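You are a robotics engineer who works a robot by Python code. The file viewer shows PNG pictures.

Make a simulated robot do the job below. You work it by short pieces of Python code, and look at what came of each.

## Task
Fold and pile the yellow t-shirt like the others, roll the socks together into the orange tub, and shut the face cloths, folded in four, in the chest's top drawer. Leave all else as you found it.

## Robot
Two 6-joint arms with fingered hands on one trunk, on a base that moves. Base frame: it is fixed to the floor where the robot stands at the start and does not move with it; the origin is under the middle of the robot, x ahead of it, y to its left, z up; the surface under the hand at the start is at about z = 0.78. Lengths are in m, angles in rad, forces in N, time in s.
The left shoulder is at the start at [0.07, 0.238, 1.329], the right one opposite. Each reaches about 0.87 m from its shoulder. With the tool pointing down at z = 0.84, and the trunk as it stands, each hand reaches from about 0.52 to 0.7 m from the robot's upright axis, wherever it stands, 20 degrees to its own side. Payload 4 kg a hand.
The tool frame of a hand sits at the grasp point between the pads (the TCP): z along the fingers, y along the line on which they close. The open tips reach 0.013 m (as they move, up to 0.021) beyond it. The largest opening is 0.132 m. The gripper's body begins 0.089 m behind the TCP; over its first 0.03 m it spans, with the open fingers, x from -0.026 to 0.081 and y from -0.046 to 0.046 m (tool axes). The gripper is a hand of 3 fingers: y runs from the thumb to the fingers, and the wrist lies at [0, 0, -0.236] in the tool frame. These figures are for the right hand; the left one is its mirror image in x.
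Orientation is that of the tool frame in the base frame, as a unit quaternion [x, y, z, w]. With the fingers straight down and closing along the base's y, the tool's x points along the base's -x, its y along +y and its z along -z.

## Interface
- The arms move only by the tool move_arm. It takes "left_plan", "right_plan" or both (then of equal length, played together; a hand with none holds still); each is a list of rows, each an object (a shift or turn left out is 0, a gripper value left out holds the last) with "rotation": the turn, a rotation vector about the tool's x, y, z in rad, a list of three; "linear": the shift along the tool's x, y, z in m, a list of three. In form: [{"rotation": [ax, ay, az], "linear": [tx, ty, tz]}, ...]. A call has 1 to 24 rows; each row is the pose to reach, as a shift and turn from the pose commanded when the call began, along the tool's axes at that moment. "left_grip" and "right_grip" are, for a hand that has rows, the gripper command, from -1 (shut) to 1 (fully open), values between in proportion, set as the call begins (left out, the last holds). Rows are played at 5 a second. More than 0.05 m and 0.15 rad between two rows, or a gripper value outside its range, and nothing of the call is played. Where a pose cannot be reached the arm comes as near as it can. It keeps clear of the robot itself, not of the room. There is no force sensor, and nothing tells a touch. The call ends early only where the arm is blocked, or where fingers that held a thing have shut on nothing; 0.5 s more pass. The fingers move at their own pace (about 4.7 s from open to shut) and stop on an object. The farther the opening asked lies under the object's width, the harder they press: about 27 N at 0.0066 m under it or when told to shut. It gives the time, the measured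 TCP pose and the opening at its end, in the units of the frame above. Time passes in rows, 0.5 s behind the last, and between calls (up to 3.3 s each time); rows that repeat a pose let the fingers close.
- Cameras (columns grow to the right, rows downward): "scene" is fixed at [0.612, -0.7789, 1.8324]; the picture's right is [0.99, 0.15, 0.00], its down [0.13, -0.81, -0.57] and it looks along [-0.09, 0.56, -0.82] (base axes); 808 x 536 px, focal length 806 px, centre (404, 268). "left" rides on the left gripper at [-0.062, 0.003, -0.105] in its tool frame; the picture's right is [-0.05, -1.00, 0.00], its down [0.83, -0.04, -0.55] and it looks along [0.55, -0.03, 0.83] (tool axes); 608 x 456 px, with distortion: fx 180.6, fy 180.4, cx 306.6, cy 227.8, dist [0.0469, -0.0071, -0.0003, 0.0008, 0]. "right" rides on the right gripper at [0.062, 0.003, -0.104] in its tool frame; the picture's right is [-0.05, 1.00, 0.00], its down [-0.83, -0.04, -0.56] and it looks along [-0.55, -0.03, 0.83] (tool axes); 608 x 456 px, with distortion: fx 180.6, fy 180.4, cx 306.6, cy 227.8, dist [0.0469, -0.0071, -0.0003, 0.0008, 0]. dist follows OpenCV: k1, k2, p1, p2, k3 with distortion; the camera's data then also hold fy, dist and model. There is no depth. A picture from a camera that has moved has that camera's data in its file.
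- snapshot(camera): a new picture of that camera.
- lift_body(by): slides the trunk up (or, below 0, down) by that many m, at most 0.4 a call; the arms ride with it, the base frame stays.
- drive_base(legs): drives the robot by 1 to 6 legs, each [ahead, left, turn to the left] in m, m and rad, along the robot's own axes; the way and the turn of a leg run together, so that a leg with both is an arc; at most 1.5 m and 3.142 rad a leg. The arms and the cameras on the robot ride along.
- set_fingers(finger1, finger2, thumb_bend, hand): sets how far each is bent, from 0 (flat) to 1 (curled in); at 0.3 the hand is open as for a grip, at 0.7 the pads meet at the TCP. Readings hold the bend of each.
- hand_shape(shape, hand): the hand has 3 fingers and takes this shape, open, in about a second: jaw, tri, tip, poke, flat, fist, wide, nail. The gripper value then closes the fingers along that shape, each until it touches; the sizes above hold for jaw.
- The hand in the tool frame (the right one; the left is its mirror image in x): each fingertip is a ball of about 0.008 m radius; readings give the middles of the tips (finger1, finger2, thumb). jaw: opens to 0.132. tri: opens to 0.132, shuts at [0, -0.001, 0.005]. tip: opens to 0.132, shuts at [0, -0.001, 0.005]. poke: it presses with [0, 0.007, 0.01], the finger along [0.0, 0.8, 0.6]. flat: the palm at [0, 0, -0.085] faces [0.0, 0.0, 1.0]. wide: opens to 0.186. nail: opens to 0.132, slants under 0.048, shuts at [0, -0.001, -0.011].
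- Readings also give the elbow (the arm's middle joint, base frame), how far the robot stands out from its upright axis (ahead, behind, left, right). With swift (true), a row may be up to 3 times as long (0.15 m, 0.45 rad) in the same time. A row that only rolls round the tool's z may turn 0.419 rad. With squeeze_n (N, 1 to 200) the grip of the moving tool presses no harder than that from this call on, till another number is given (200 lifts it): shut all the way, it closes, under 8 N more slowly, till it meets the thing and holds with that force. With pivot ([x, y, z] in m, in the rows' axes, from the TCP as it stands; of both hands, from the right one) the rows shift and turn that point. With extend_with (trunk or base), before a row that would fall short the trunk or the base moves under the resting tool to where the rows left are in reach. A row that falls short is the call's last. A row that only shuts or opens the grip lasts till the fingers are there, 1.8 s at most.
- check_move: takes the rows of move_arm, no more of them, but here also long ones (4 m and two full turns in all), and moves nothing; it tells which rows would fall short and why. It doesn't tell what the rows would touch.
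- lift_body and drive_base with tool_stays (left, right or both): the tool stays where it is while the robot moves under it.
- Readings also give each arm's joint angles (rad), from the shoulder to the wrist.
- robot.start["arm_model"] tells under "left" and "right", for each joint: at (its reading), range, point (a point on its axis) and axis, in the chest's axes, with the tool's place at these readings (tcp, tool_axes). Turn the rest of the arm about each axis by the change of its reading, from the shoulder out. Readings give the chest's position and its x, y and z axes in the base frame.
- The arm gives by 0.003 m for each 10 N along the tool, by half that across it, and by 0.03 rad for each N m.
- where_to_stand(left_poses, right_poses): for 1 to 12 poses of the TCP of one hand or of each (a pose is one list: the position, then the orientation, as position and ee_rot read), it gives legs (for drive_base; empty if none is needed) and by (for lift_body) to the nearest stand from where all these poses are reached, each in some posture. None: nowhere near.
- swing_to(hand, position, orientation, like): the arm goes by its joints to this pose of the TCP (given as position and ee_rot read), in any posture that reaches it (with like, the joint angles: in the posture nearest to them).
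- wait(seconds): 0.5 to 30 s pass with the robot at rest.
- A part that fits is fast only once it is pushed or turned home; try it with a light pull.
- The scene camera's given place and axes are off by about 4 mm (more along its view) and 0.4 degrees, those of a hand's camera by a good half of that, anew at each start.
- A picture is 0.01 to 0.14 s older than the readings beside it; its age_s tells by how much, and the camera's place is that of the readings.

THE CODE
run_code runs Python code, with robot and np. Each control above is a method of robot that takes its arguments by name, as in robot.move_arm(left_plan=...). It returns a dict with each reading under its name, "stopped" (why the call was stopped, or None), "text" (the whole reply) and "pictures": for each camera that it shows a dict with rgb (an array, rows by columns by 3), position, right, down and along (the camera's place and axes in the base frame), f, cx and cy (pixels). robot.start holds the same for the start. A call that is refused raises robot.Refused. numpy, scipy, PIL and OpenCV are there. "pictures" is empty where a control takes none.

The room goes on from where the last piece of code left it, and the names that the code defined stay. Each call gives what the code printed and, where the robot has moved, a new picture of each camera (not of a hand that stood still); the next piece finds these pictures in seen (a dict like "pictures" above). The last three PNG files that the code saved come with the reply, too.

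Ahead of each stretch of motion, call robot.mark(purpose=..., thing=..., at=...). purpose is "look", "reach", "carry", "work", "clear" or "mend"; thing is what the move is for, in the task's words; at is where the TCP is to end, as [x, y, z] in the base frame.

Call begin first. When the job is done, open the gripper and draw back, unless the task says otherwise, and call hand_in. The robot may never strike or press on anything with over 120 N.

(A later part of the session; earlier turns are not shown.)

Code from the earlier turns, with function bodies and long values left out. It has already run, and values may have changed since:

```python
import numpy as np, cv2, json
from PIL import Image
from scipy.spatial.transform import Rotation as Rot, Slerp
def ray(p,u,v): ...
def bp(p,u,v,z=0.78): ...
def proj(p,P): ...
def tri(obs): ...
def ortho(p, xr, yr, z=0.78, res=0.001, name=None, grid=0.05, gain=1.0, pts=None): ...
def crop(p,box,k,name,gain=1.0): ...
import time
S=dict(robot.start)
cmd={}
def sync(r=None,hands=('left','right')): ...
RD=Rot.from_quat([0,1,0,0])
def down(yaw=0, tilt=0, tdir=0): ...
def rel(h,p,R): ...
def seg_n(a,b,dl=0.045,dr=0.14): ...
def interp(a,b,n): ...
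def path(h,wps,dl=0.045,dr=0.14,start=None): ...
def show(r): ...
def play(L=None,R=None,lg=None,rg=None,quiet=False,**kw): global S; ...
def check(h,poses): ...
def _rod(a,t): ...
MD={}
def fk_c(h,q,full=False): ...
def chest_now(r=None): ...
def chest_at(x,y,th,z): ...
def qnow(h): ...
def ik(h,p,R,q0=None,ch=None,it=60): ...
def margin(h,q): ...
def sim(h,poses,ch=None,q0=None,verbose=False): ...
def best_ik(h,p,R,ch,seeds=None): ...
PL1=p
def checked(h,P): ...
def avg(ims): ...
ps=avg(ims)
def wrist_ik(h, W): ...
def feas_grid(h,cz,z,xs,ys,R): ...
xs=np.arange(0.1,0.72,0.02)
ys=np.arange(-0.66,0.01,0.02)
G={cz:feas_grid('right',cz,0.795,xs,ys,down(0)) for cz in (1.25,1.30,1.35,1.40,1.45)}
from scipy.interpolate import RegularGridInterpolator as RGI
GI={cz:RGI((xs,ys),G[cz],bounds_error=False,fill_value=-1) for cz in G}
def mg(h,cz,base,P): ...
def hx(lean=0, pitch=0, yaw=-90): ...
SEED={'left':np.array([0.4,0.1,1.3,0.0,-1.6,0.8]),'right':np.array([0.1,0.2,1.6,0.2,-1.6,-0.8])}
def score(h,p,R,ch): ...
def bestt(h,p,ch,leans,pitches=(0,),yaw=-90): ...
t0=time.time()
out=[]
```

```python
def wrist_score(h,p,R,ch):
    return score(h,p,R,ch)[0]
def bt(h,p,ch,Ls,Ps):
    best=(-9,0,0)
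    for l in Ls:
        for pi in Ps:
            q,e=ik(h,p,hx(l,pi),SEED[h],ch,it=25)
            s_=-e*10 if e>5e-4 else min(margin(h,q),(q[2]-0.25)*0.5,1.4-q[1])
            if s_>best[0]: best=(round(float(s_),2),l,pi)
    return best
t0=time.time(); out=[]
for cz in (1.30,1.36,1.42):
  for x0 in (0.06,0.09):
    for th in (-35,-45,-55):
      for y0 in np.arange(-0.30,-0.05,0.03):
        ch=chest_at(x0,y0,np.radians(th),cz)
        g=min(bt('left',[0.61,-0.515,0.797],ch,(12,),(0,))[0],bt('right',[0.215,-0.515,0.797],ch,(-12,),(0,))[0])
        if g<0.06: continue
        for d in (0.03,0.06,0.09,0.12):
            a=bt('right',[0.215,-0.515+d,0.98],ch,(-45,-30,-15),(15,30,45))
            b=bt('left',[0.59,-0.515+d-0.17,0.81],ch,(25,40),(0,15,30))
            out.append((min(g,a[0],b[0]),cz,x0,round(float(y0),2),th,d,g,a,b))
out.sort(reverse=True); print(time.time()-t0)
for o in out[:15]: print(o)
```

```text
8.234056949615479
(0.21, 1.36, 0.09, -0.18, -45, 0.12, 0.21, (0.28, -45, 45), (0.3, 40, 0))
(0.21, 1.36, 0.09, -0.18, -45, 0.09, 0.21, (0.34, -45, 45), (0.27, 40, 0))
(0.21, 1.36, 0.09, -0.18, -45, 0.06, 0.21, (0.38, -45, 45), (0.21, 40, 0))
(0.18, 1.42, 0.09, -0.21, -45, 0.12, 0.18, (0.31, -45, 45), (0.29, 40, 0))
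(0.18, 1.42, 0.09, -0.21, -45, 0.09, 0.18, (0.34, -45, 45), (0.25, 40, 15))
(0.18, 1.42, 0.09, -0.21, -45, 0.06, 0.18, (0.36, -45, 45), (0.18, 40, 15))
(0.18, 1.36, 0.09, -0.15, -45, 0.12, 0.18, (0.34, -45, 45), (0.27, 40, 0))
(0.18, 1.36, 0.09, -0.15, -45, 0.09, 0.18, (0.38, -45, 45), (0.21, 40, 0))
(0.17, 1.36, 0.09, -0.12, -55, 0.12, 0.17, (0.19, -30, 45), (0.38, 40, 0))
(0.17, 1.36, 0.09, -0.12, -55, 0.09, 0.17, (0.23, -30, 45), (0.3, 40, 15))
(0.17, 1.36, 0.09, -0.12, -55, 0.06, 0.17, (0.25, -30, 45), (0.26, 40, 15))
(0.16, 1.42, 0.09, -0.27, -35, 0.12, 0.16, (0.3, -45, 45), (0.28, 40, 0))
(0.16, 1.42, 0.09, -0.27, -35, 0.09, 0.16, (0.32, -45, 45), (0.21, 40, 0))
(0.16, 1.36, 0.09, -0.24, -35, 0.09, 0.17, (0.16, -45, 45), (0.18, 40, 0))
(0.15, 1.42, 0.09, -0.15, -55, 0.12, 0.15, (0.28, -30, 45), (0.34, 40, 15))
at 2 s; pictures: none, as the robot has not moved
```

```python
def base_now(): return np.array(S['robot x, y, heading'])
def drive_to(*goals,**kw):
    global S
    b=base_now(); legs=[]
    for g in goals:
        d=np.array(g[:2])-b[:2]; th=np.radians(g[2])-b[2]
        c,s_=np.cos(b[2]),np.sin(b[2]); u=np.array([c*d[0]+s_*d[1],-s_*d[0]+c*d[1]])
        if abs(th)>1e-4:
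            # an arc: constant body speed while turning
            A=np.array([[np.sin(th),-(1-np.cos(th))],[1-np.cos(th),np.sin(th)]])/th
            u=np.linalg.solve(A,u)
        legs.append([float(u[0]),float(u[1]),float(th)]); b=np.array([g[0],g[1],np.radians(g[2])])
    print('legs',np.round(legs,3))
    r=robot.drive_base(legs=legs,**kw); S=r; sync(r); show(r); return r
def lift(by,**kw):
    global S
    r=robot.lift_body(by=float(by),**kw); S=r; sync(r); show(r); return r
robot.mark(purpose='reach',thing='the yellow t-shirt',at=[0.61,-0.44,0.96])
lift(0.045)
r=drive_to((0.07,-0.17,-45))
print(r['text'])
```

```text
t 2.9 stopped None base [-0.0011, -0.0014, -0.002] chest z 1.3725
  left [0.5443, 0.2362, 0.958] err [0. 0. 0.] ang 0.000 w 0.1317 q [0.464, -0.002, 0.0, 1.51, -0.002, -1.974, 1.571]
  right [0.3999, -0.4514, 1.0244] err [0. 0. 0.] ang 0.000 w 0.1317 q [-0.382, 1.607, 0.0, 2.082, 1.257, -1.168, -0.405]
legs [[ 0.134 -0.132 -0.783]]
t 5.4 stopped None base [0.0741, -0.1677, -0.749] chest z 1.3725
  left [0.634, -0.3654, 0.9583] err [0. 0. 0.] ang 0.000 w 0.1317 q [0.464, 0.0, 0.0, 1.51, 0.0, -1.974, 1.571]
  right [0.0592, -0.7692, 1.0259] err [0. 0. 0.] ang 0.000 w 0.1317 q [-0.38, 1.607, 0.0, 2.086, 1.257, -1.169, -0.403]
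time_s: 5.4
left_position: [0.634, -0.3654, 0.9583]
left_ee_rot: [0.367, 0.93, 0.0, -0.001]
left_grip_width: 0.1317
left_shape: jaw
left_bend: [0.3, 0.3, 0.3]
left_fingertips: [[-0.0117, 0.0738, 0.0047], [0.0123, 0.0745, 0.0046], [0.0, -0.0746, 0.0039]]
left_joint angles: [0.464, 0.0, 0.0, 1.51, 0.0, -1.974, 1.571]
left_elbow: [0.412, -0.158, 1.1]
right_position: [0.0592, -0.7692, 1.0259]
right_ee_rot: [0.609, 0.79, -0.049, 0.056]
right_grip_width: 0.1317
right_shape: jaw
right_bend: [0.3, 0.3, 0.3]
right_fingertips: [[0.0115, 0.0738, 0.0047], [-0.0119, 0.0742, 0.0047], [-0.0005, -0.0752, 0.0042]]
right_joint angles: [-0.38, 1.607, 0.0, 2.086, 1.257, -1.169, -0.403]
right_elbow: [-0.232, -0.646, 1.373]
trunk travel left (down, up): [-0.818, 0.122]
robot x, y, heading: [0.0741, -0.1677, -0.749]
stands out: [0.63, 0.26, 0.32, 0.62]
chest position: [0.0758, -0.1698, 1.3725]
chest axes: [[0.7308, -0.6826, -0.0017], [0.6826, 0.7308, 0.0], [0.0012, -0.0012, 1.0]]
at 5 s; pictures: scene, right, left
```

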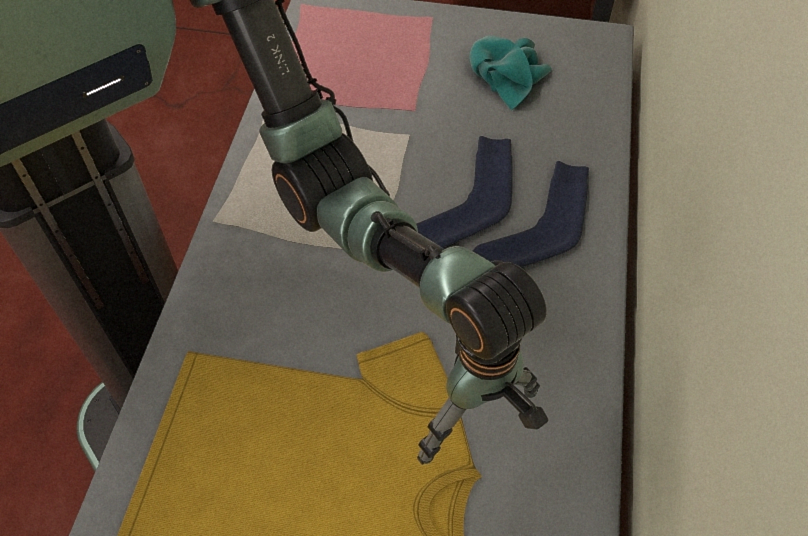

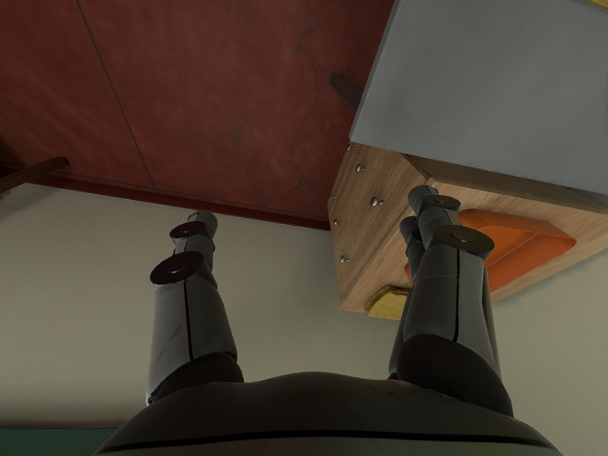

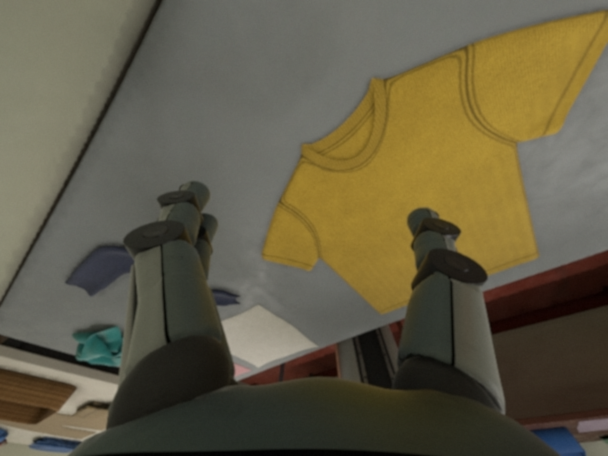

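```python
PR2=seen['right']; PL2=seen['left']; PS2=seen['scene']
crop(PR2,(300,60,608,340),4.5,'a.png',2.0)
a=ortho(PL2,(0.1,0.75),(-0.8,-0.05),gain=1.5); b=ortho(PS2,(0.1,0.75),(-0.8,-0.05),gain=1.4)
Image.fromarray(np.hstack([a,b])).save('b.png')
ortho(PR2,(-1.0,0.8),(-2.2,-0.4),z=0.0,res=0.002,grid=0.1,name='c.png',gain=2.2)
print(PR2['position'])
```

```text
[ 0.0434 -0.6941  1.1197]
at 5 s; pictures: a.png, b.png, c.png
```

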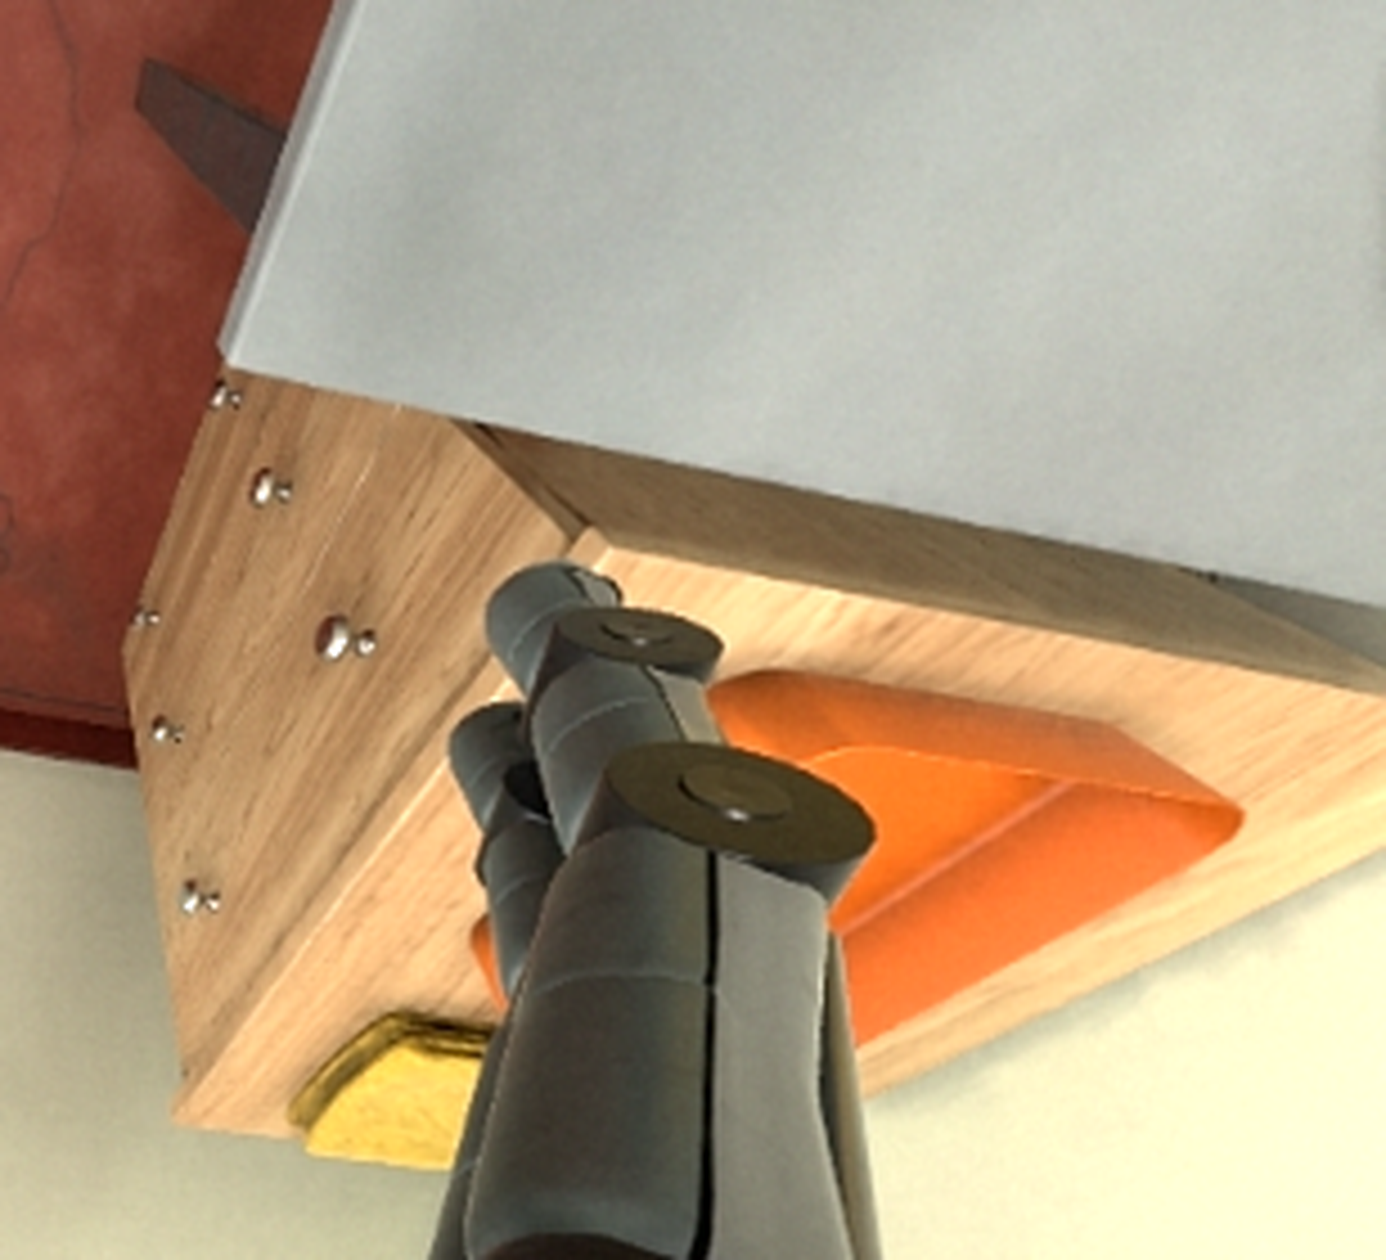

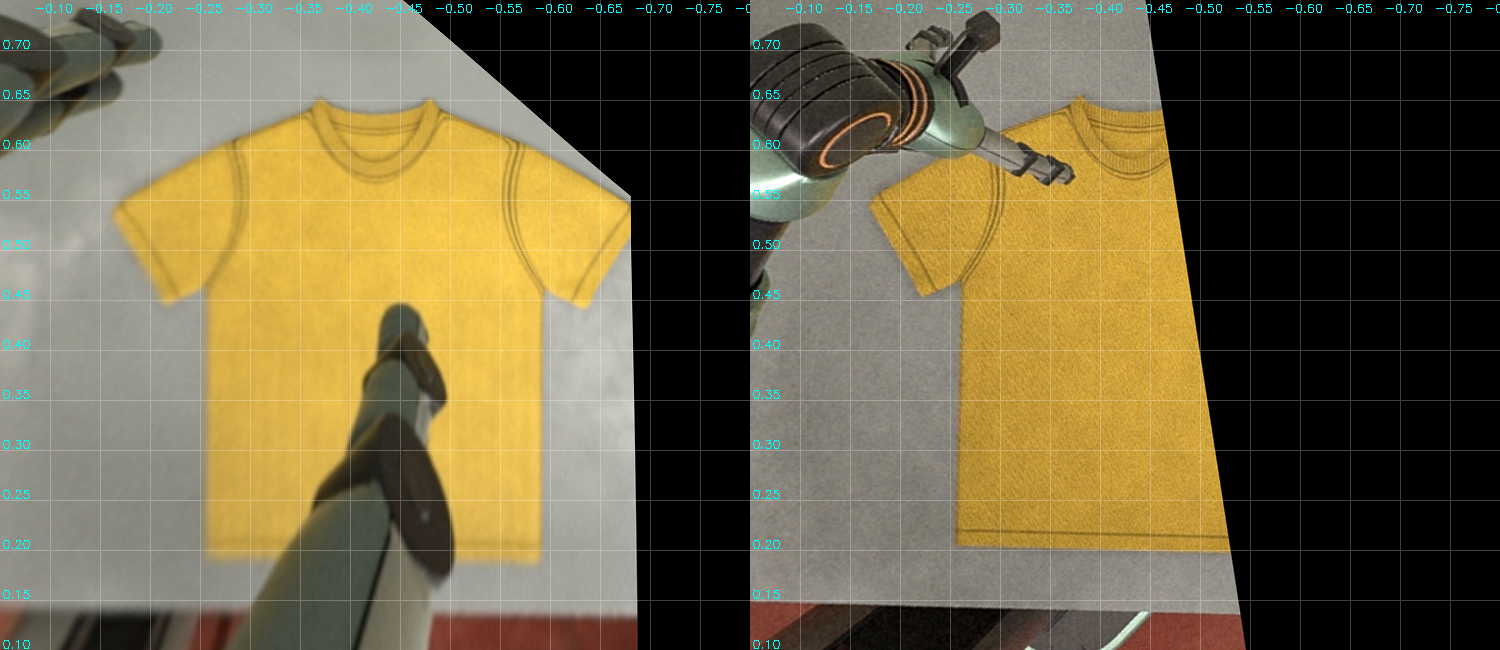

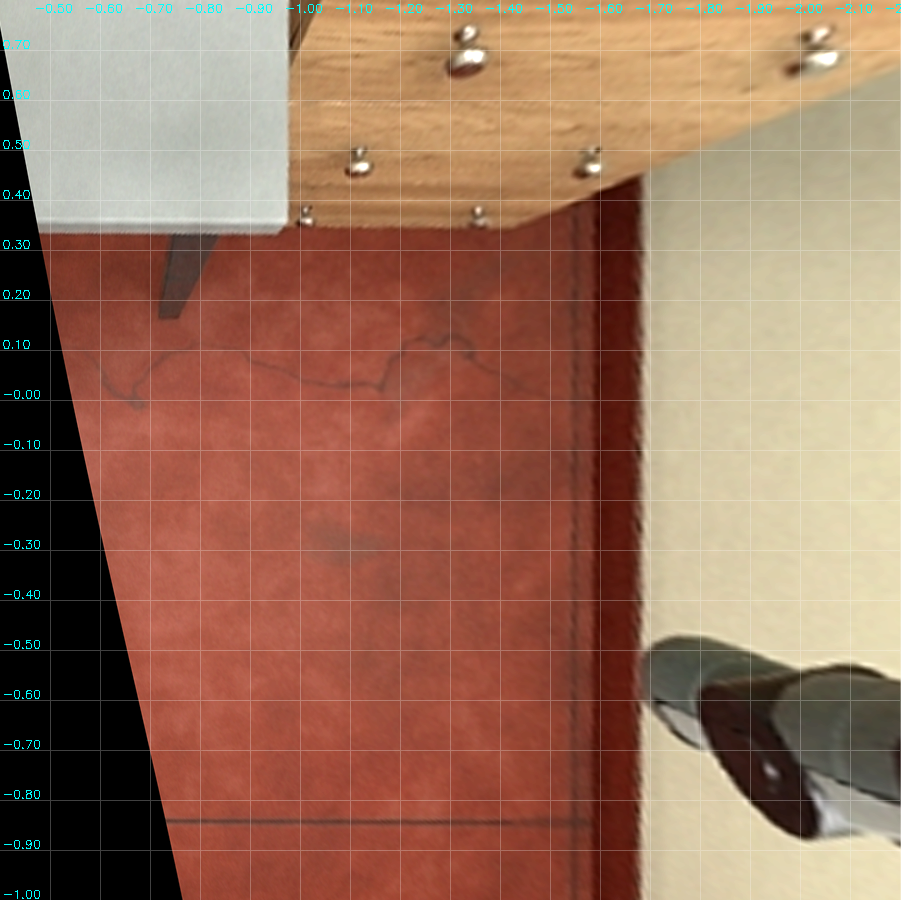

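```python
def q7(q): return [float(q[0]),float(q[1]),0.0,float(q[2]),float(q[3]),float(q[4]),float(q[5])]
def swing(h,p,R,q=None):
    global S
    a=dict(hand=h,position=[float(x) for x in p],orientation=[float(x) for x in R.as_quat()])
    if q is not None: a['like']=q7(q)
    r=robot.swing_to(**a); S=r; sync(r,(h,)); show(r); return r
tp=np.array([0.42,-1.02,1.17]); tR=down(-75,45,-72)
q,e=ik('right',tp,tR,np.array([0.6,0.3,1.0,0.2,-1.5,-1.2])); print(q,e,margin('right',q))
if e<1e-3 and margin('right',q)>0.1:
    robot.mark(purpose='look',thing='the other folded t-shirts',at=list(map(float,tp)))
    swing('right',tp,tR,q)
    PR3=avg([robot.snapshot(camera='right')['pictures']['right'] for i in range(5)])
    crop(PR3,(150,0,460,260),4.5,'a.png',1.7)
```

```text
[ 1.1979  0.1162  0.6295 -0.2746 -1.1083 -1.0752] 1.0325089471879073e-06 0.5176782316745967
t 10.2 stopped None base [0.0741, -0.1679, -0.749] chest z 1.3727
  left [0.6343, -0.3661, 0.9581] err [ 0.0003 -0.0007 -0.0002] ang 0.000 w 0.1317 q [0.461, 0.0, 0.0, 1.518, 0.0, -1.977, 1.571]
  right [0.4194, -1.0204, 1.1698] err [0. 0. 0.] ang 0.000 w 0.1317 q [1.169, 0.119, 0.0, 0.698, -0.265, -1.147, -1.087]
at 10 s; pictures: scene, right, a.png
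```

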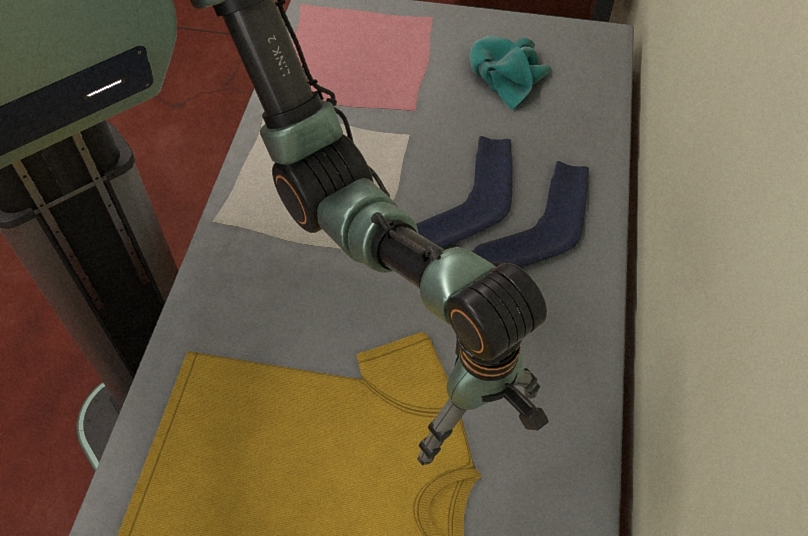

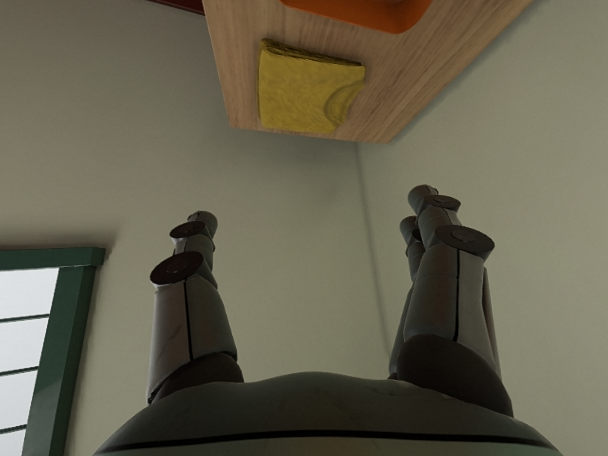

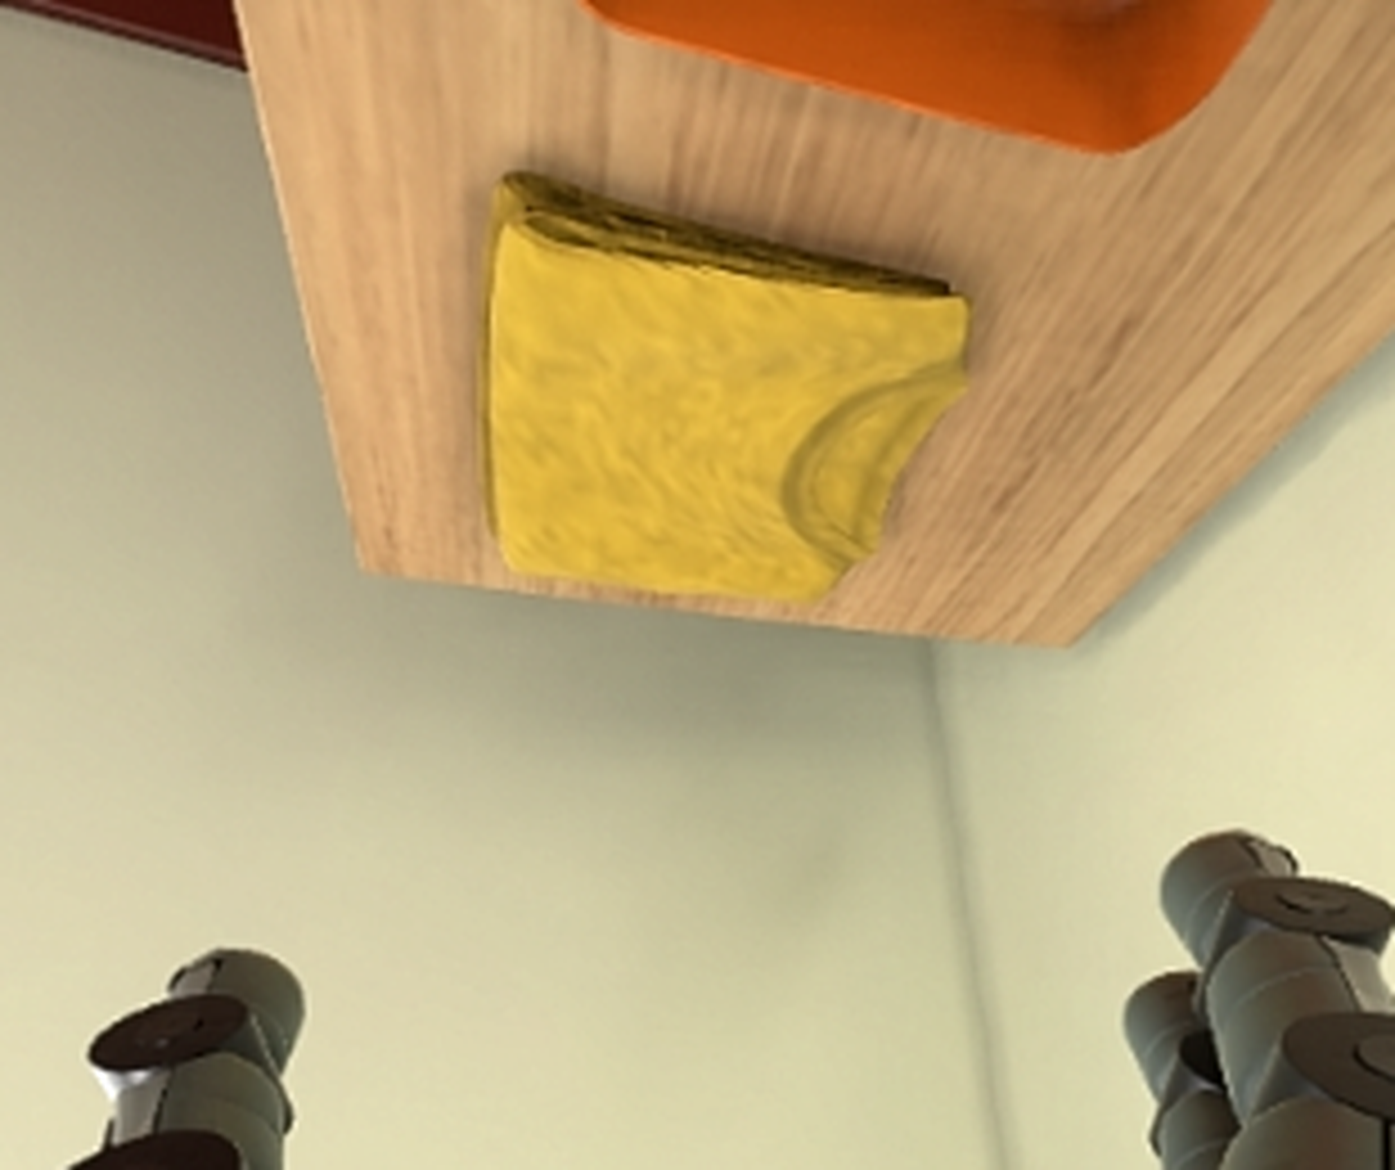

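```python
def c3(u,v): return (150+u/4.5-0.4,v/4.5-0.4)
def c2(u,v): return (300+u/4.5-0.4,60+v/4.5-0.4)
def c1(u,v): return (u/4.5-0.4,170+v/4.5-0.4)
print('chest front-right top',tri([(PR3,*c3(362,572)),(PR2,*c2(172,1118)),(PL1,*c1(118,583))]))
print('pile top front-right',tri([(PR3,*c3(508,565)),(PR2,*c2(305,1152)),(PL1,*c1(272,665))]))
print('pile top front-left',tri([(PR3,*c3(508,225)),(PR2,*c2(392,1048)),(PL1,*c1(372,588))]))
print('knob L',tri([(PR2,*c2(332,637)),(PL1,*c1(570,148))]))
print('knob R',tri([(PR2,*c2(192,897)),(PL1,*c1(372,333))]))
print('chest front-left top',tri([(PR2,*c2(606,545)),(PL1,*c1(541,195))]))
a=ortho(PR3,(0.28,0.72),(-1.5,-1.05),z=0.835,res=0.0006,gain=1.7,grid=0.02,name='a.png')
```

```text
chest front-right top (array([ 0.309 , -1.3849,  0.7987]), [0.00818702143329009, 0.006434473255111349, 0.011053462337560509])
pile top front-right (array([ 0.3953, -1.3193,  0.8405]), [0.007091882881601627, 0.003212311806387247, 0.009925802452755386])
pile top front-left (array([ 0.3941, -1.1634,  0.8331]), [0.007950346495012826, 0.0006500583948391523, 0.008438217227870082])
knob L (array([ 0.2938, -0.9472,  0.6734]), [0.000933786897086239, 0.0009337868970861249])
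knob R (array([ 0.2893, -1.211 ,  0.6817]), [0.0029547046571380847, 0.002954704657138118])
chest front-left top (array([ 0.3114, -0.8096,  0.8016]), [0.0008742901035461581, 0.0008742901035458694])
at 10 s; pictures: a.png
```

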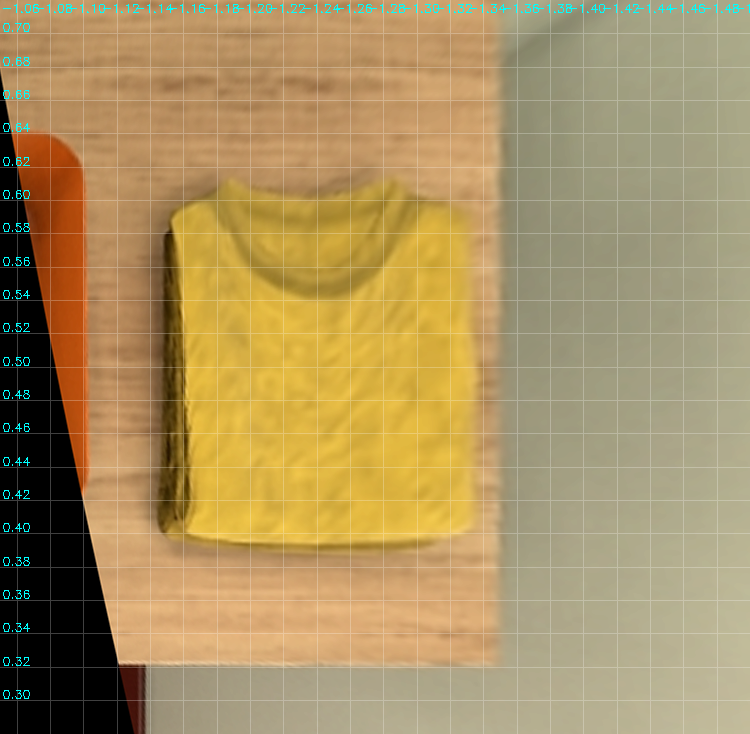

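```python
SEED={'left':np.array([0.4,0.1,1.3,0.0,-1.6,2.2]),'right':np.array([0.1,0.2,1.6,0.2,-1.6,-2.2])}
def hy(lean=0,pitch=0,yaw=0): return hx(lean,pitch,yaw)
def sc(h,p,R,ch,seed=None):
    q,e=ik(h,p,R,SEED[h] if seed is None else seed,ch,it=30)
    return round(float(-e*10 if e>5e-4 else min(margin(h,q),(q[2]-0.25)*0.5,1.4-q[1])),2)
def mintilt(h,p,ch,Ls,Ps,need=0.1,yaw=0):
    c=[(sc(h,p,hy(l,pi,yaw),ch),l,pi) for l in Ls for pi in Ps]
    ok=[a for a in c if a[0]>=need]
    return min(ok,key=lambda a:a[1]**2+a[2]**2) if ok else max(c)
b=base_now()
for cz in (1.30,1.335,1.3727):
    ch=chest_at(b[0],b[1],b[2],cz); print('cz',cz)
    for l in (0,5):
      print(' grasp L lean',l,[(pi,sc('left',[0.615,-0.512,0.797],hy(l,pi),ch)) for pi in (0,5,10,15,20)])
      print(' grasp R lean',-l,[(pi,sc('right',[0.21,-0.512,0.797],hy(-l,pi),ch)) for pi in (0,5,10,15,20)])
    for d in (0.06,0.09,0.12):
        print('  d',d,'top',mintilt('left',[0.615,-0.512+d,0.98],ch,range(-10,41,10),range(-10,41,10)),mintilt('right',[0.21,-0.512+d,0.98],ch,range(-50,1,10),range(0,51,10)),
          'end',mintilt('left',[0.60,-0.512+d-0.17,0.805],ch,range(0,51,5),range(0,31,10)),mintilt('right',[0.195,-0.512+d-0.17,0.805],ch,range(-30,1,10),range(0,31,10)))
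```

```text
cz 1.3
 grasp L lean 0 [(0, 0.12), (5, 0.17), (10, 0.13), (15, 0.1), (20, 0.07)]
 grasp R lean 0 [(0, 0.01), (5, 0.06), (10, 0.12), (15, 0.19), (20, 0.27)]
 grasp L lean 5 [(0, 0.21), (5, 0.18), (10, 0.15), (15, 0.11), (20, 0.08)]
 grasp R lean -5 [(0, 0.11), (5, 0.16), (10, 0.22), (15, 0.29), (20, 0.36)]
  d 0.06 top (0.14, 20, 10) (0.18, -40, 30) end (0.1, 20, 10) (0.15, 0, 0)
  d 0.09 top (0.1, 20, 10) (0.12, -40, 40) end (0.1, 15, 10) (0.14, 0, 0)
  d 0.12 top (0.12, 10, 20) (0.19, -50, 40) end (0.14, 10, 0) (0.16, 0, 0)
cz 1.335
 grasp L lean 0 [(0, -0.11), (5, 0.02), (10, 0.14), (15, 0.12), (20, 0.09)]
 grasp R lean 0 [(0, 0.07), (5, 0.11), (10, 0.16), (15, 0.23), (20, 0.29)]
 grasp L lean 5 [(0, 0.1), (5, 0.19), (10, 0.16), (15, 0.13), (20, 0.1)]
 grasp R lean -5 [(0, 0.14), (5, 0.19), (10, 0.24), (15, 0.3), (20, 0.37)]
  d 0.06 top (0.15, 10, 10) (0.13, -30, 30) end (0.13, 30, 10) (0.26, 0, 0)
  d 0.09 top (0.11, 10, 10) (0.12, -40, 30) end (0.13, 20, 10) (0.26, 0, 0)
  d 0.12 top (0.1, 20, 0) (0.15, -40, 40) end (0.12, 10, 10) (0.27, 0, 0)
cz 1.3727
 grasp L lean 0 [(0, -0.29), (5, -0.2), (10, -0.13), (15, -0.04), (20, 0.02)]
 grasp R lean 0 [(0, 0.11), (5, 0.15), (10, 0.2), (15, 0.25), (20, 0.31)]
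 grasp L lean 5 [(0, -0.16), (5, -0.04), (10, 0.09), (15, 0.15), (20, 0.12)]
 grasp R lean -5 [(0, 0.18), (5, 0.22), (10, 0.27), (15, 0.32), (20, 0.37)]
  d 0.06 top (0.13, 0, 10) (0.22, -30, 30) end (0.09, 45, 30) (0.38, 0, 0)
  d 0.09 top (0.14, 0, 10) (0.16, -30, 30) end (0.13, 30, 10) (0.37, 0, 0)
  d 0.12 top (0.1, 0, 10) (0.11, -30, 30) end (0.17, 20, 10) (0.29, 0, 0)
at 10 s; pictures: none, as the robot has not moved
```

```python
def g(w): return float(np.clip(-1+2*w/0.132,-1,1))
def match(h,wps,n,start=None):
    # spread n rows over the waypoints, by length
    a=start or cmd[h]; segs=[]
    for w in wps:
        b=(np.array(w[0],float),w[1] if w[1] is not None else a[1])
        segs.append((a,b,max(np.linalg.norm(b[0]-a[0])/0.05,(a[1].inv()*b[1]).magnitude()/0.15,1e-6))); a=b
    cum=np.cumsum([0]+[s_[2] for s_ in segs]); out=[]
    for t in np.arange(1,n+1)/n*cum[-1]:
        i=min(np.searchsorted(cum,t,side='left')-1,len(segs)-1); i=max(i,0); a,b,l=segs[i]; f=min(1,(t-cum[i])/l)
        out.append((a[0]+(b[0]-a[0])*f,a[1]*Rot.from_rotvec((a[1].inv()*b[1]).as_rotvec()*f)))
    return out
def need(h,wps,start=None):
    a=start or cmd[h]; t=0
    for w in wps:
        b=(np.array(w[0],float),w[1] if w[1] is not None else a[1]); t+=max(np.linalg.norm(b[0]-a[0])/0.05,(a[1].inv()*b[1]).magnitude()/0.15); a=b
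    return max(1,int(np.ceil(t*1.05)))
def check2(L=None,R=None):
    a={}
    n=max(len(L or []),len(R or [])); idx=np.unique(np.round(np.linspace(0,n-1,min(n,24))).astype(int))
    if L: a['left_plan']=[rel('left',*L[min(i,len(L)-1)]) for i in idx]
    if R: a['right_plan']=[rel('right',*R[min(i,len(R)-1)]) for i in idx]
    t=robot.check_move(**a)['text']; ok='fall short' not in t
    if not ok: print(t)
    return ok
def go(L=None,R=None,n=None,lg=None,rg=None,dry=False,hold=0,**kw):
    n=max(n or 1,need('left',L) if L else 1,need('right',R) if R else 1)
    PL=match('left',L,n) if L else None; PR=match('right',R,n) if R else None
    if hold:
        if PL: PL+= [PL[-1]]*hold
        if PR: PR+= [PR[-1]]*hold
    ok=check2(PL,PR)
    if dry or not ok:
        print('rows',n,'ok',ok,sim('left',PL) if PL else '',sim('right',PR) if PR else '')
        if not ok and not dry: raise RuntimeError('not reachable; nothing moved')
        return ok
    return play(PL,PR,lg,rg,**kw)
robot.mark(purpose='reach',thing='the yellow t-shirt (right fold line)',at=[0.612,-0.512,0.85])
lift(-0.04)
go(L=[([0.60,-0.512,0.85],hy(0,8))],R=[([0.30,-0.72,0.98],down(-30,15,-30)),([0.21,-0.512,0.85],hy(0,5))],lg=g(0.05),rg=g(0.05))
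print(S['left_fingertips'],S['right_fingertips'])
```

```text
t 11.3 stopped None base [0.0741, -0.1679, -0.749] chest z 1.3323
  left [0.6344, -0.3657, 0.9189] err [0. 0. 0.] ang 0.000 w 0.1317 q [0.463, 0.002, 0.0, 1.518, 0.002, -1.979, 1.571]
  right [0.4191, -1.0193, 1.1312] err [0. 0. 0.] ang 0.000 w 0.1317 q [1.168, 0.117, 0.0, 0.705, -0.265, -1.152, -1.087]
left hand would fall short: row 12, 13 (row 12: the arm would meet the robot's body; short by 0.015 m and 0.07 rad; the last pose is in reach with the trunk moved by 0.05 m; with extend_with the robot looks for a place from which the rows are in reach)
right hand would fall short: row 12, 13 (row 12: the arm would meet the robot's body; short by 0.042 m and 0.087 rad; no clear posture reaches the last pose from here; it does with the base 0.071 m ahead and 0.071 to the left; it does with the tool turned by [0.262, 0.0, 0.017] rad about the base axes; with extend_with the robot looks for a place from which the rows are in reach)
left fingertips at the last pose, as now bent (base frame): [[0.612, -0.437, 0.847], [0.588, -0.437, 0.843], [0.6, -0.586, 0.846]]
right fingertips at the last pose, as now bent (base frame): [[0.2, -0.439, 0.842], [0.224, -0.439, 0.844], [0.212, -0.588, 0.844]]
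rows 13 ok False {'err': 0.0, 'margin': 0.07, 'jump': np.float64(0.09), 'q': array([ 0.67, -0.29,  0.89, -0.34, -1.5 ,  2.5 ])} {'err': 0.0, 'margin': 0.02, 'jump': np.float64(0.3), 'q': array([-0.31, -0.38,  2.15, -0.3 , -1.75, -2.52])}
Traceback (most recent call last):
  File "code20", line 41, in <module>
    go(L=[([0.60,-0.512,0.85],hy(0,8))],R=[([0.30,-0.72,0.98],down(-30,15,-30)),([0.21,-0.512,0.85],hy(0,5))],lg=g(0.05),rg=g(0.05))
    ~~^^^^^^^^^^^^^^^^^^^^^^^^^^^^^^^^^^^^^^^^^^^^^^^^^^^^^^^^^^^^^^^^^^^^^^^^^^^^^^^^^^^^^^^^^^^^^^^^^^^^^^^^^^^^^^^^^^^^^^^^^^^^^^
  File "code20", line 36, in go
    if not ok and not dry: raise RuntimeError('not reachable; nothing moved')
                           ^^^^^^^^^^^^^^^^^^^^^^^^^^^^^^^^^^^^^^^^^^^^^^^^^^
RuntimeError: not reachable; nothing moved
at 11 s; pictures: scene, right, left
```

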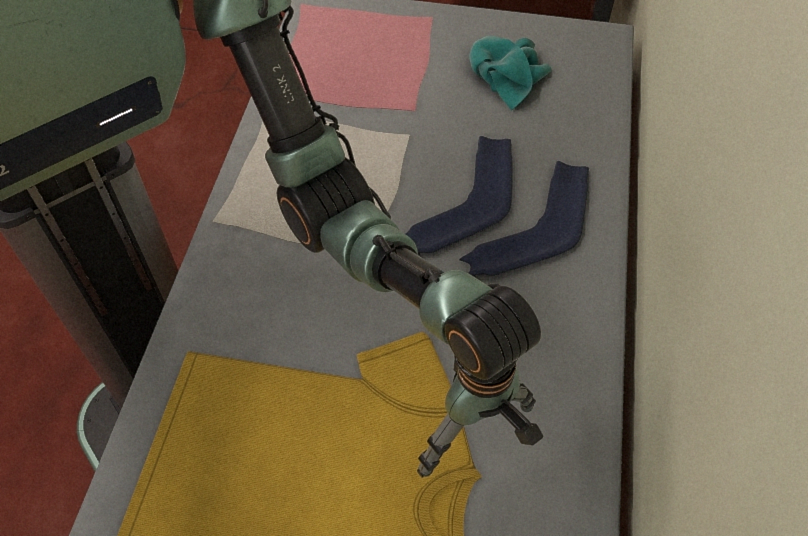

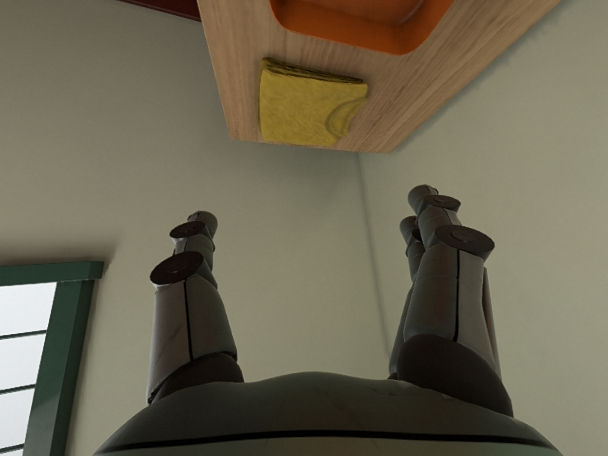

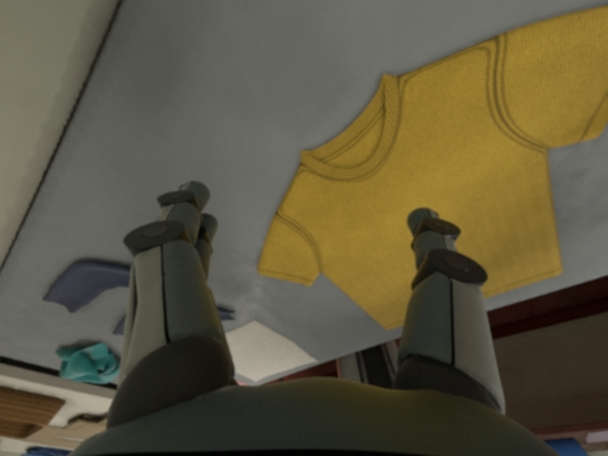

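```python
import re
def fk_w(h,q,ch=None):
    ch=ch or chest_now(); t,R=fk_c(h,q); return ch[0]+ch[1]@t,Rot.from_matrix(ch[1]@R)
q0=qnow('left')
for el in (1.0,2.0):
  for q1 in (-0.6,-0.3,0.0,0.3,0.6,0.9,1.2):
    qa=np.array([q1,0.05,el,0,-1.3,1.57]); qs=[q0+(qa-q0)*t for t in np.arange(1,7)/6]
    r2=np.linspace(0.025,-0.4,18); qs+=[np.array([q1,x,el,0,-1.3,1.57]) for x in r2]
    t=check('left',[fk_w('left',q) for q in qs]); m=re.search(r'\(row (\d+): ([^;]*)',t)
    print(el,q1,(round(float(r2[int(m.group(1))-7]),3) if int(m.group(1))>6 else 'early',m.group(2)) if m else 'free')
```

```text
1.0 -0.6 (-0.075, "the arm would meet the robot's body")
1.0 -0.3 (-0.2, "the arm would meet the robot's body")
1.0 0.0 (-0.2, "the arm would meet the robot's body")
1.0 0.3 (-0.175, "the arm would meet the robot's body")
1.0 0.6 (-0.275, "the arm would meet the robot's body")
1.0 0.9 (-0.35, "the arm would meet the robot's body")
1.0 1.2 (-0.4, "the arm would meet the robot's body")
2.0 -0.6 (-0.175, "the arm would meet the robot's body")
2.0 -0.3 (-0.2, "the arm would meet the robot's body")
2.0 0.0 (-0.2, "the arm would meet the robot's body")
2.0 0.3 (-0.175, "the arm would meet the robot's body")
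2.0 0.6 (-0.275, "the arm would meet the robot's body")
2.0 0.9 (-0.35, "the arm would meet the robot's body")
2.0 1.2 (-0.4, "the arm would meet the robot's body")
at 11 s; pictures: scene
```

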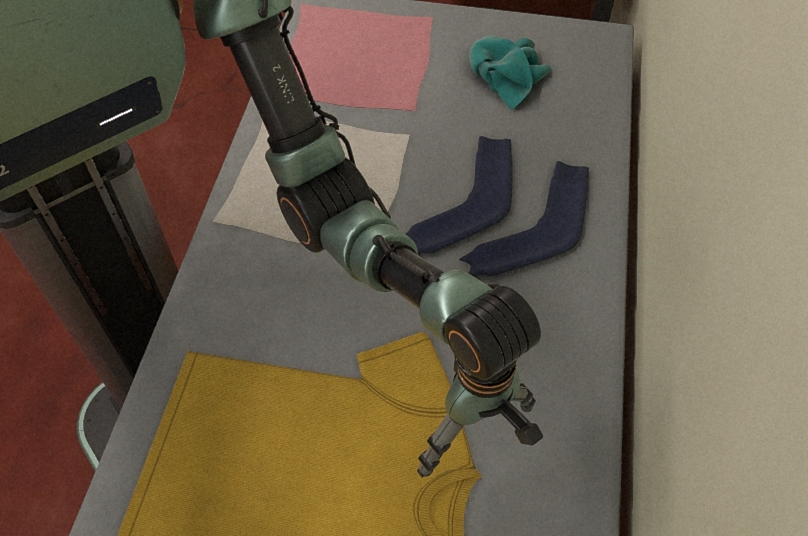

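```python
def q2min(q1): return np.interp(q1,[-0.6,-0.3,0,0.3,0.6,0.9,1.2],[-0.06,-0.175,-0.175,-0.15,-0.25,-0.325,-0.375])
def margin(h,q):
    lo,hi=MD[h]['rng'].T; return float(min(np.minimum(q-lo,hi-q).min(),q[1]-q2min(q[0])))
t0=time.time(); out=[]
for cz in (1.28,1.332,1.38):
  for x0 in (0.075,0.095):
    for th in (-45,-50,-55,-60,-65,-70):
      for y0 in np.arange(-0.24,0.0,0.015):
        ch=chest_at(x0,y0,np.radians(th),cz)
        a=max((sc('left',[0.615,-0.512,0.797],hy(l,pi),ch),l,pi) for l in (5,) for pi in (0,7,14))
        if a[0]<0.02: continue
        b_=max((sc('right',[0.21,-0.512,0.797],hy(l,pi),ch),l,pi) for l in (-5,) for pi in (5,15))
        out.append((min(a[0],b_[0]),cz,x0,round(float(y0),3),th,a,b_))
out.sort(reverse=True); print(time.time()-t0)
for o in out[:24]:
    ch=chest_at(o[2],o[3],np.radians(o[4]),o[1])
    print(o,'top',mintilt('left',[0.615,-0.512+0.135,0.975],ch,range(-10,41,10),range(-10,41,10),0.04),mintilt('right',[0.21,-0.512+0.09,0.93],ch,range(-50,1,10),range(0,51,10),0.04),
          'end',mintilt('left',[0.60,-0.572,0.805],ch,range(0,41,5),range(0,31,10),0.04))
```

```text
6.5510241985321045
(0.15, 1.28, 0.095, -0.105, -50, (0.15, 5, 0), (0.16, -5, 15)) top (0.04, 20, 20) (0.06, -20, 30) end (0.05, 10, 10)
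(0.14, 1.28, 0.095, -0.06, -55, (0.17, 5, 7), (0.14, -5, 15)) top (0.04, 10, 20) (0.04, 0, 40) end (0.13, 15, 10)
(0.14, 1.28, 0.075, -0.09, -50, (0.14, 5, 7), (0.14, -5, 15)) top (0.07, 20, 10) (0.05, -10, 40) end (0.1, 15, 10)
(0.13, 1.28, 0.095, -0.09, -50, (0.13, 5, 0), (0.21, -5, 15)) top (0.04, 20, 10) (0.1, -20, 30) end (0.05, 15, 10)
(0.13, 1.28, 0.075, -0.135, -45, (0.13, 5, 0), (0.13, -5, 15)) top (0.04, 20, 10) (0.12, -30, 30) end (0.11, 15, 0)
(0.12, 1.332, 0.095, -0.12, -50, (0.14, 5, 0), (0.12, -5, 15)) top (0.04, 10, 10) (0.16, -20, 30) end (0.06, 10, 10)
(0.12, 1.28, 0.095, -0.045, -55, (0.12, 5, 14), (0.17, -5, 15)) top (0.07, 20, 10) (0.08, 0, 40) end (0.13, 20, 10)
(0.11, 1.332, 0.095, -0.075, -55, (0.12, 5, 14), (0.11, -5, 15)) top (0.06, 10, 10) (0.08, -10, 30) end (0.13, 20, 10)
(0.11, 1.332, 0.095, -0.105, -50, (0.11, 5, 7), (0.16, -5, 15)) top (0.06, 10, 10) (0.09, -10, 30) end (0.08, 15, 10)
(0.11, 1.28, 0.095, -0.075, -50, (0.11, 5, 7), (0.25, -5, 15)) top (0.06, 20, 10) (0.06, -10, 30) end (0.05, 15, 10)
(0.11, 1.28, 0.095, -0.12, -50, (0.14, 5, 0), (0.11, -5, 15)) top (0.09, 20, 20) (0.07, -20, 40) end (0.13, 10, 0)
(0.1, 1.38, 0.095, -0.135, -50, (0.12, 5, 7), (0.1, -5, 15)) top (0.06, 0, 10) (0.11, -20, 30) end (0.06, 15, 10)
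(0.1, 1.332, 0.095, -0.15, -45, (0.1, 5, 0), (0.14, -5, 15)) top (0.09, 20, 0) (0.08, -20, 30) end (0.09, 15, 0)
(0.1, 1.332, 0.075, -0.105, -50, (0.1, 5, 14), (0.11, -5, 15)) top (0.07, 10, 10) (0.12, -20, 30) end (0.11, 20, 10)
(0.1, 1.28, 0.095, -0.075, -55, (0.2, 5, 0), (0.1, -5, 15)) top (0.04, 10, 20) (0.11, -10, 40) end (0.12, 10, 10)
(0.09, 1.38, 0.095, -0.12, -50, (0.09, 5, 14), (0.13, -5, 15)) top (0.05, 0, 10) (0.05, -20, 20) end (0.06, 20, 10)
(0.09, 1.332, 0.075, -0.135, -45, (0.09, 5, 7), (0.14, -5, 15)) top (0.07, 10, 10) (0.14, -20, 30) end (0.04, 20, 10)
(0.09, 1.28, 0.095, -0.015, -60, (0.12, 5, 14), (0.09, -5, 15)) top (0.07, 20, 0) (0.17, 0, 40) end (0.1, 20, 10)
(0.09, 1.28, 0.095, -0.12, -45, (0.09, 5, 0), (0.27, -5, 15)) top (0.14, 30, 0) (0.15, -30, 30) end (0.07, 15, 0)
(0.09, 1.28, 0.075, -0.045, -55, (0.09, 5, 14), (0.11, -5, 15)) top (0.06, 20, 0) (0.11, 0, 40) end (0.07, 20, 10)
(0.09, 1.28, 0.075, -0.075, -50, (0.09, 5, 14), (0.18, -5, 15)) top (0.08, 20, 10) (0.04, -10, 30) end (0.1, 20, 10)
(0.09, 1.28, 0.075, -0.105, -50, (0.15, 5, 0), (0.09, -5, 15)) top (0.04, 10, 20) (0.14, -20, 40) end (0.09, 10, 10)
(0.08, 1.332, 0.095, -0.09, -55, (0.17, 5, 7), (0.08, -5, 15)) top (0.04, 10, 10) (0.06, -20, 30) end (0.13, 15, 10)
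(0.08, 1.332, 0.095, -0.135, -50, (0.16, 5, 0), (0.08, -5, 15)) top (0.12, 20, 0) (0.12, -20, 30) end (0.05, 10, 10)
at 11 s; pictures: none, as the robot has not moved
```

```python
drive_to((0.09,-0.11,-50.5))
ch=chest_now()
for z in (0.797,0.83):
  for l in (0,2): print(z,' L lean',l,[(pi,sc('left',[0.615,-0.512,z],hy(l,pi),ch)) for pi in (0,5,10,15)])
  for l in (-2.5,-4): print(z,' R lean',l,[(pi,sc('right',[0.21,-0.512,z],hy(l,pi),ch)) for pi in (5,10,15,20,25)])
```

```text
legs [[-0.031  0.051 -0.132]]
t 13.0 stopped None base [0.0881, -0.1083, -0.882] chest z 1.3323
  left [0.62, -0.379, 0.9179] err [0. 0. 0.] ang 0.000 w 0.1317 q [0.463, 0.002, 0.0, 1.515, 0.002, -1.977, 1.571]
  right [0.3217, -0.9991, 1.1302] err [0. 0. 0.] ang 0.000 w 0.1317 q [1.169, 0.117, 0.0, 0.698, -0.265, -1.148, -1.087]
0.797  L lean 0 [(0, -0.15), (5, -0.04), (10, 0.06), (15, 0.07)]
0.797  L lean 2 [(0, -0.07), (5, 0.05), (10, 0.11), (15, 0.06)]
0.797  R lean -2.5 [(5, -0.02), (10, 0.03), (15, 0.09), (20, 0.15), (25, 0.21)]
0.797  R lean -4 [(5, -0.0), (10, 0.05), (15, 0.11), (20, 0.17), (25, 0.23)]
0.83  L lean 0 [(0, 0.03), (5, 0.14), (10, 0.09), (15, 0.04)]
0.83  L lean 2 [(0, 0.12), (5, 0.13), (10, 0.08), (15, 0.04)]
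0.83  R lean -2.5 [(5, -0.04), (10, 0.02), (15, 0.08), (20, 0.15), (25, 0.22)]
0.83  R lean -4 [(5, -0.02), (10, 0.04), (15, 0.1), (20, 0.17), (25, 0.24)]
at 13 s; pictures: scene, right, left
```

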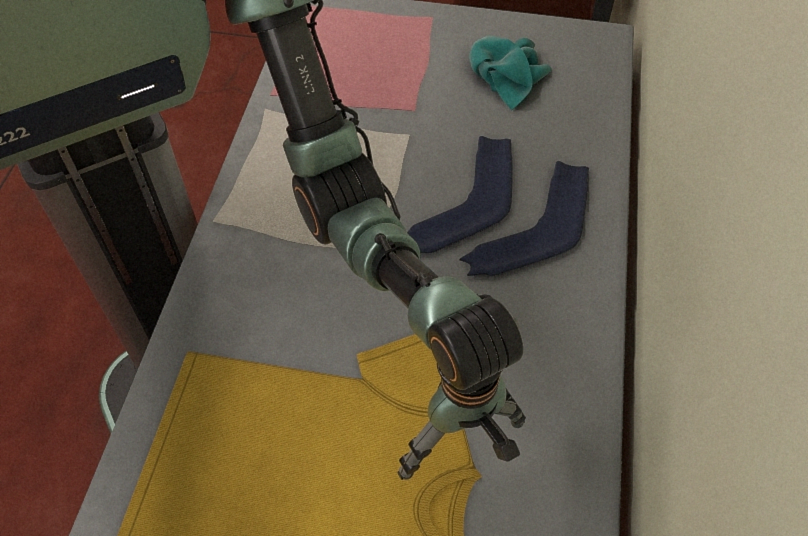

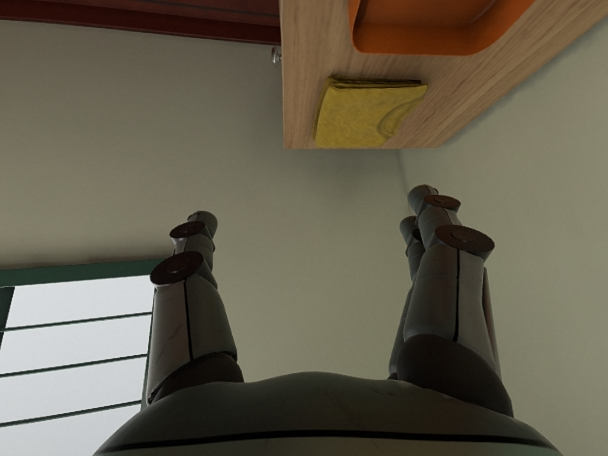

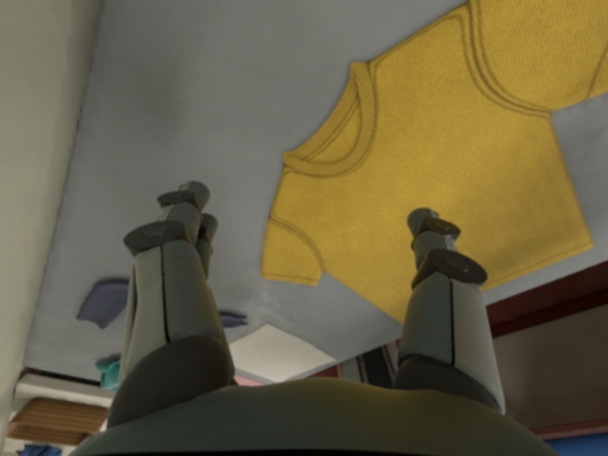

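```python
go(L=[([0.603,-0.512,0.83],hy(1,7))],R=[([0.25,-0.70,0.97],down(-30,15,-30)),([0.212,-0.512,0.83],hy(-2.5,13))],lg=g(0.052),rg=g(0.052),n=16)
print(S['left_fingertips'],S['right_fingertips'],S['left_bend'])
def tips(h,r=None):
    r=r or S
    return np.array(r[h+'_position'])+Rot.from_quat(r[h+'_ee_rot']).apply(np.array(r[h+'_fingertips']))
print(tips('left'),tips('right'))
pl=S['pictures']['left']; pr=S['pictures']['right']
a=ortho(pl,(0.45,0.70),(-0.70,-0.35),res=0.0005,gain=1.5,grid=0.02,z=0.782,pts=tips('left')); b=ortho(pr,(0.12,0.37),(-0.70,-0.35),res=0.0005,gain=1.5,grid=0.02,z=0.782,pts=tips('right'))
Image.fromarray(np.vstack([a,b])).save('a.png')
```

```text
t 17.3 stopped None base [0.0882, -0.1084, -0.882] chest z 1.3323
  left [0.6022, -0.5105, 0.8308] err [-0.0008  0.0015  0.0008] ang 0.005 w 0.0522 q [0.737, -0.204, 0.0, 0.749, -0.25, -1.421, 2.616]
  right [0.2122, -0.513, 0.8295] err [ 0.0002 -0.001  -0.0005] ang 0.004 w 0.0511 q [-0.166, -0.129, 0.0, 1.981, 0.082, -1.707, -2.468]
  wall 3.4
[[-0.0122, 0.0331, 0.0057], [0.0123, 0.0336, 0.0042], [0.0002, -0.0344, 0.0046]] [[0.0118, 0.0342, 0.0049], [-0.0119, 0.0342, 0.0047], [-0.0004, -0.0341, 0.0045]] [0.54, 0.54, 0.54]
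[[ 0.615  -0.4774  0.8261]
 [ 0.5905 -0.477   0.8247]
 [ 0.6026 -0.545   0.8267]] [[ 0.2016 -0.4786  0.8236]
 [ 0.2246 -0.4787  0.8292]
 [ 0.2139 -0.5469  0.8237]]
Traceback (most recent call last):
  File "code24", line 8, in <module>
    pl=S['pictures']['left']; pr=S['pictures']['right']
       ~~~~~~~~~~~~~^^^^^^^^
KeyError: 'left'
at 17 s; pictures: scene, right, left
```

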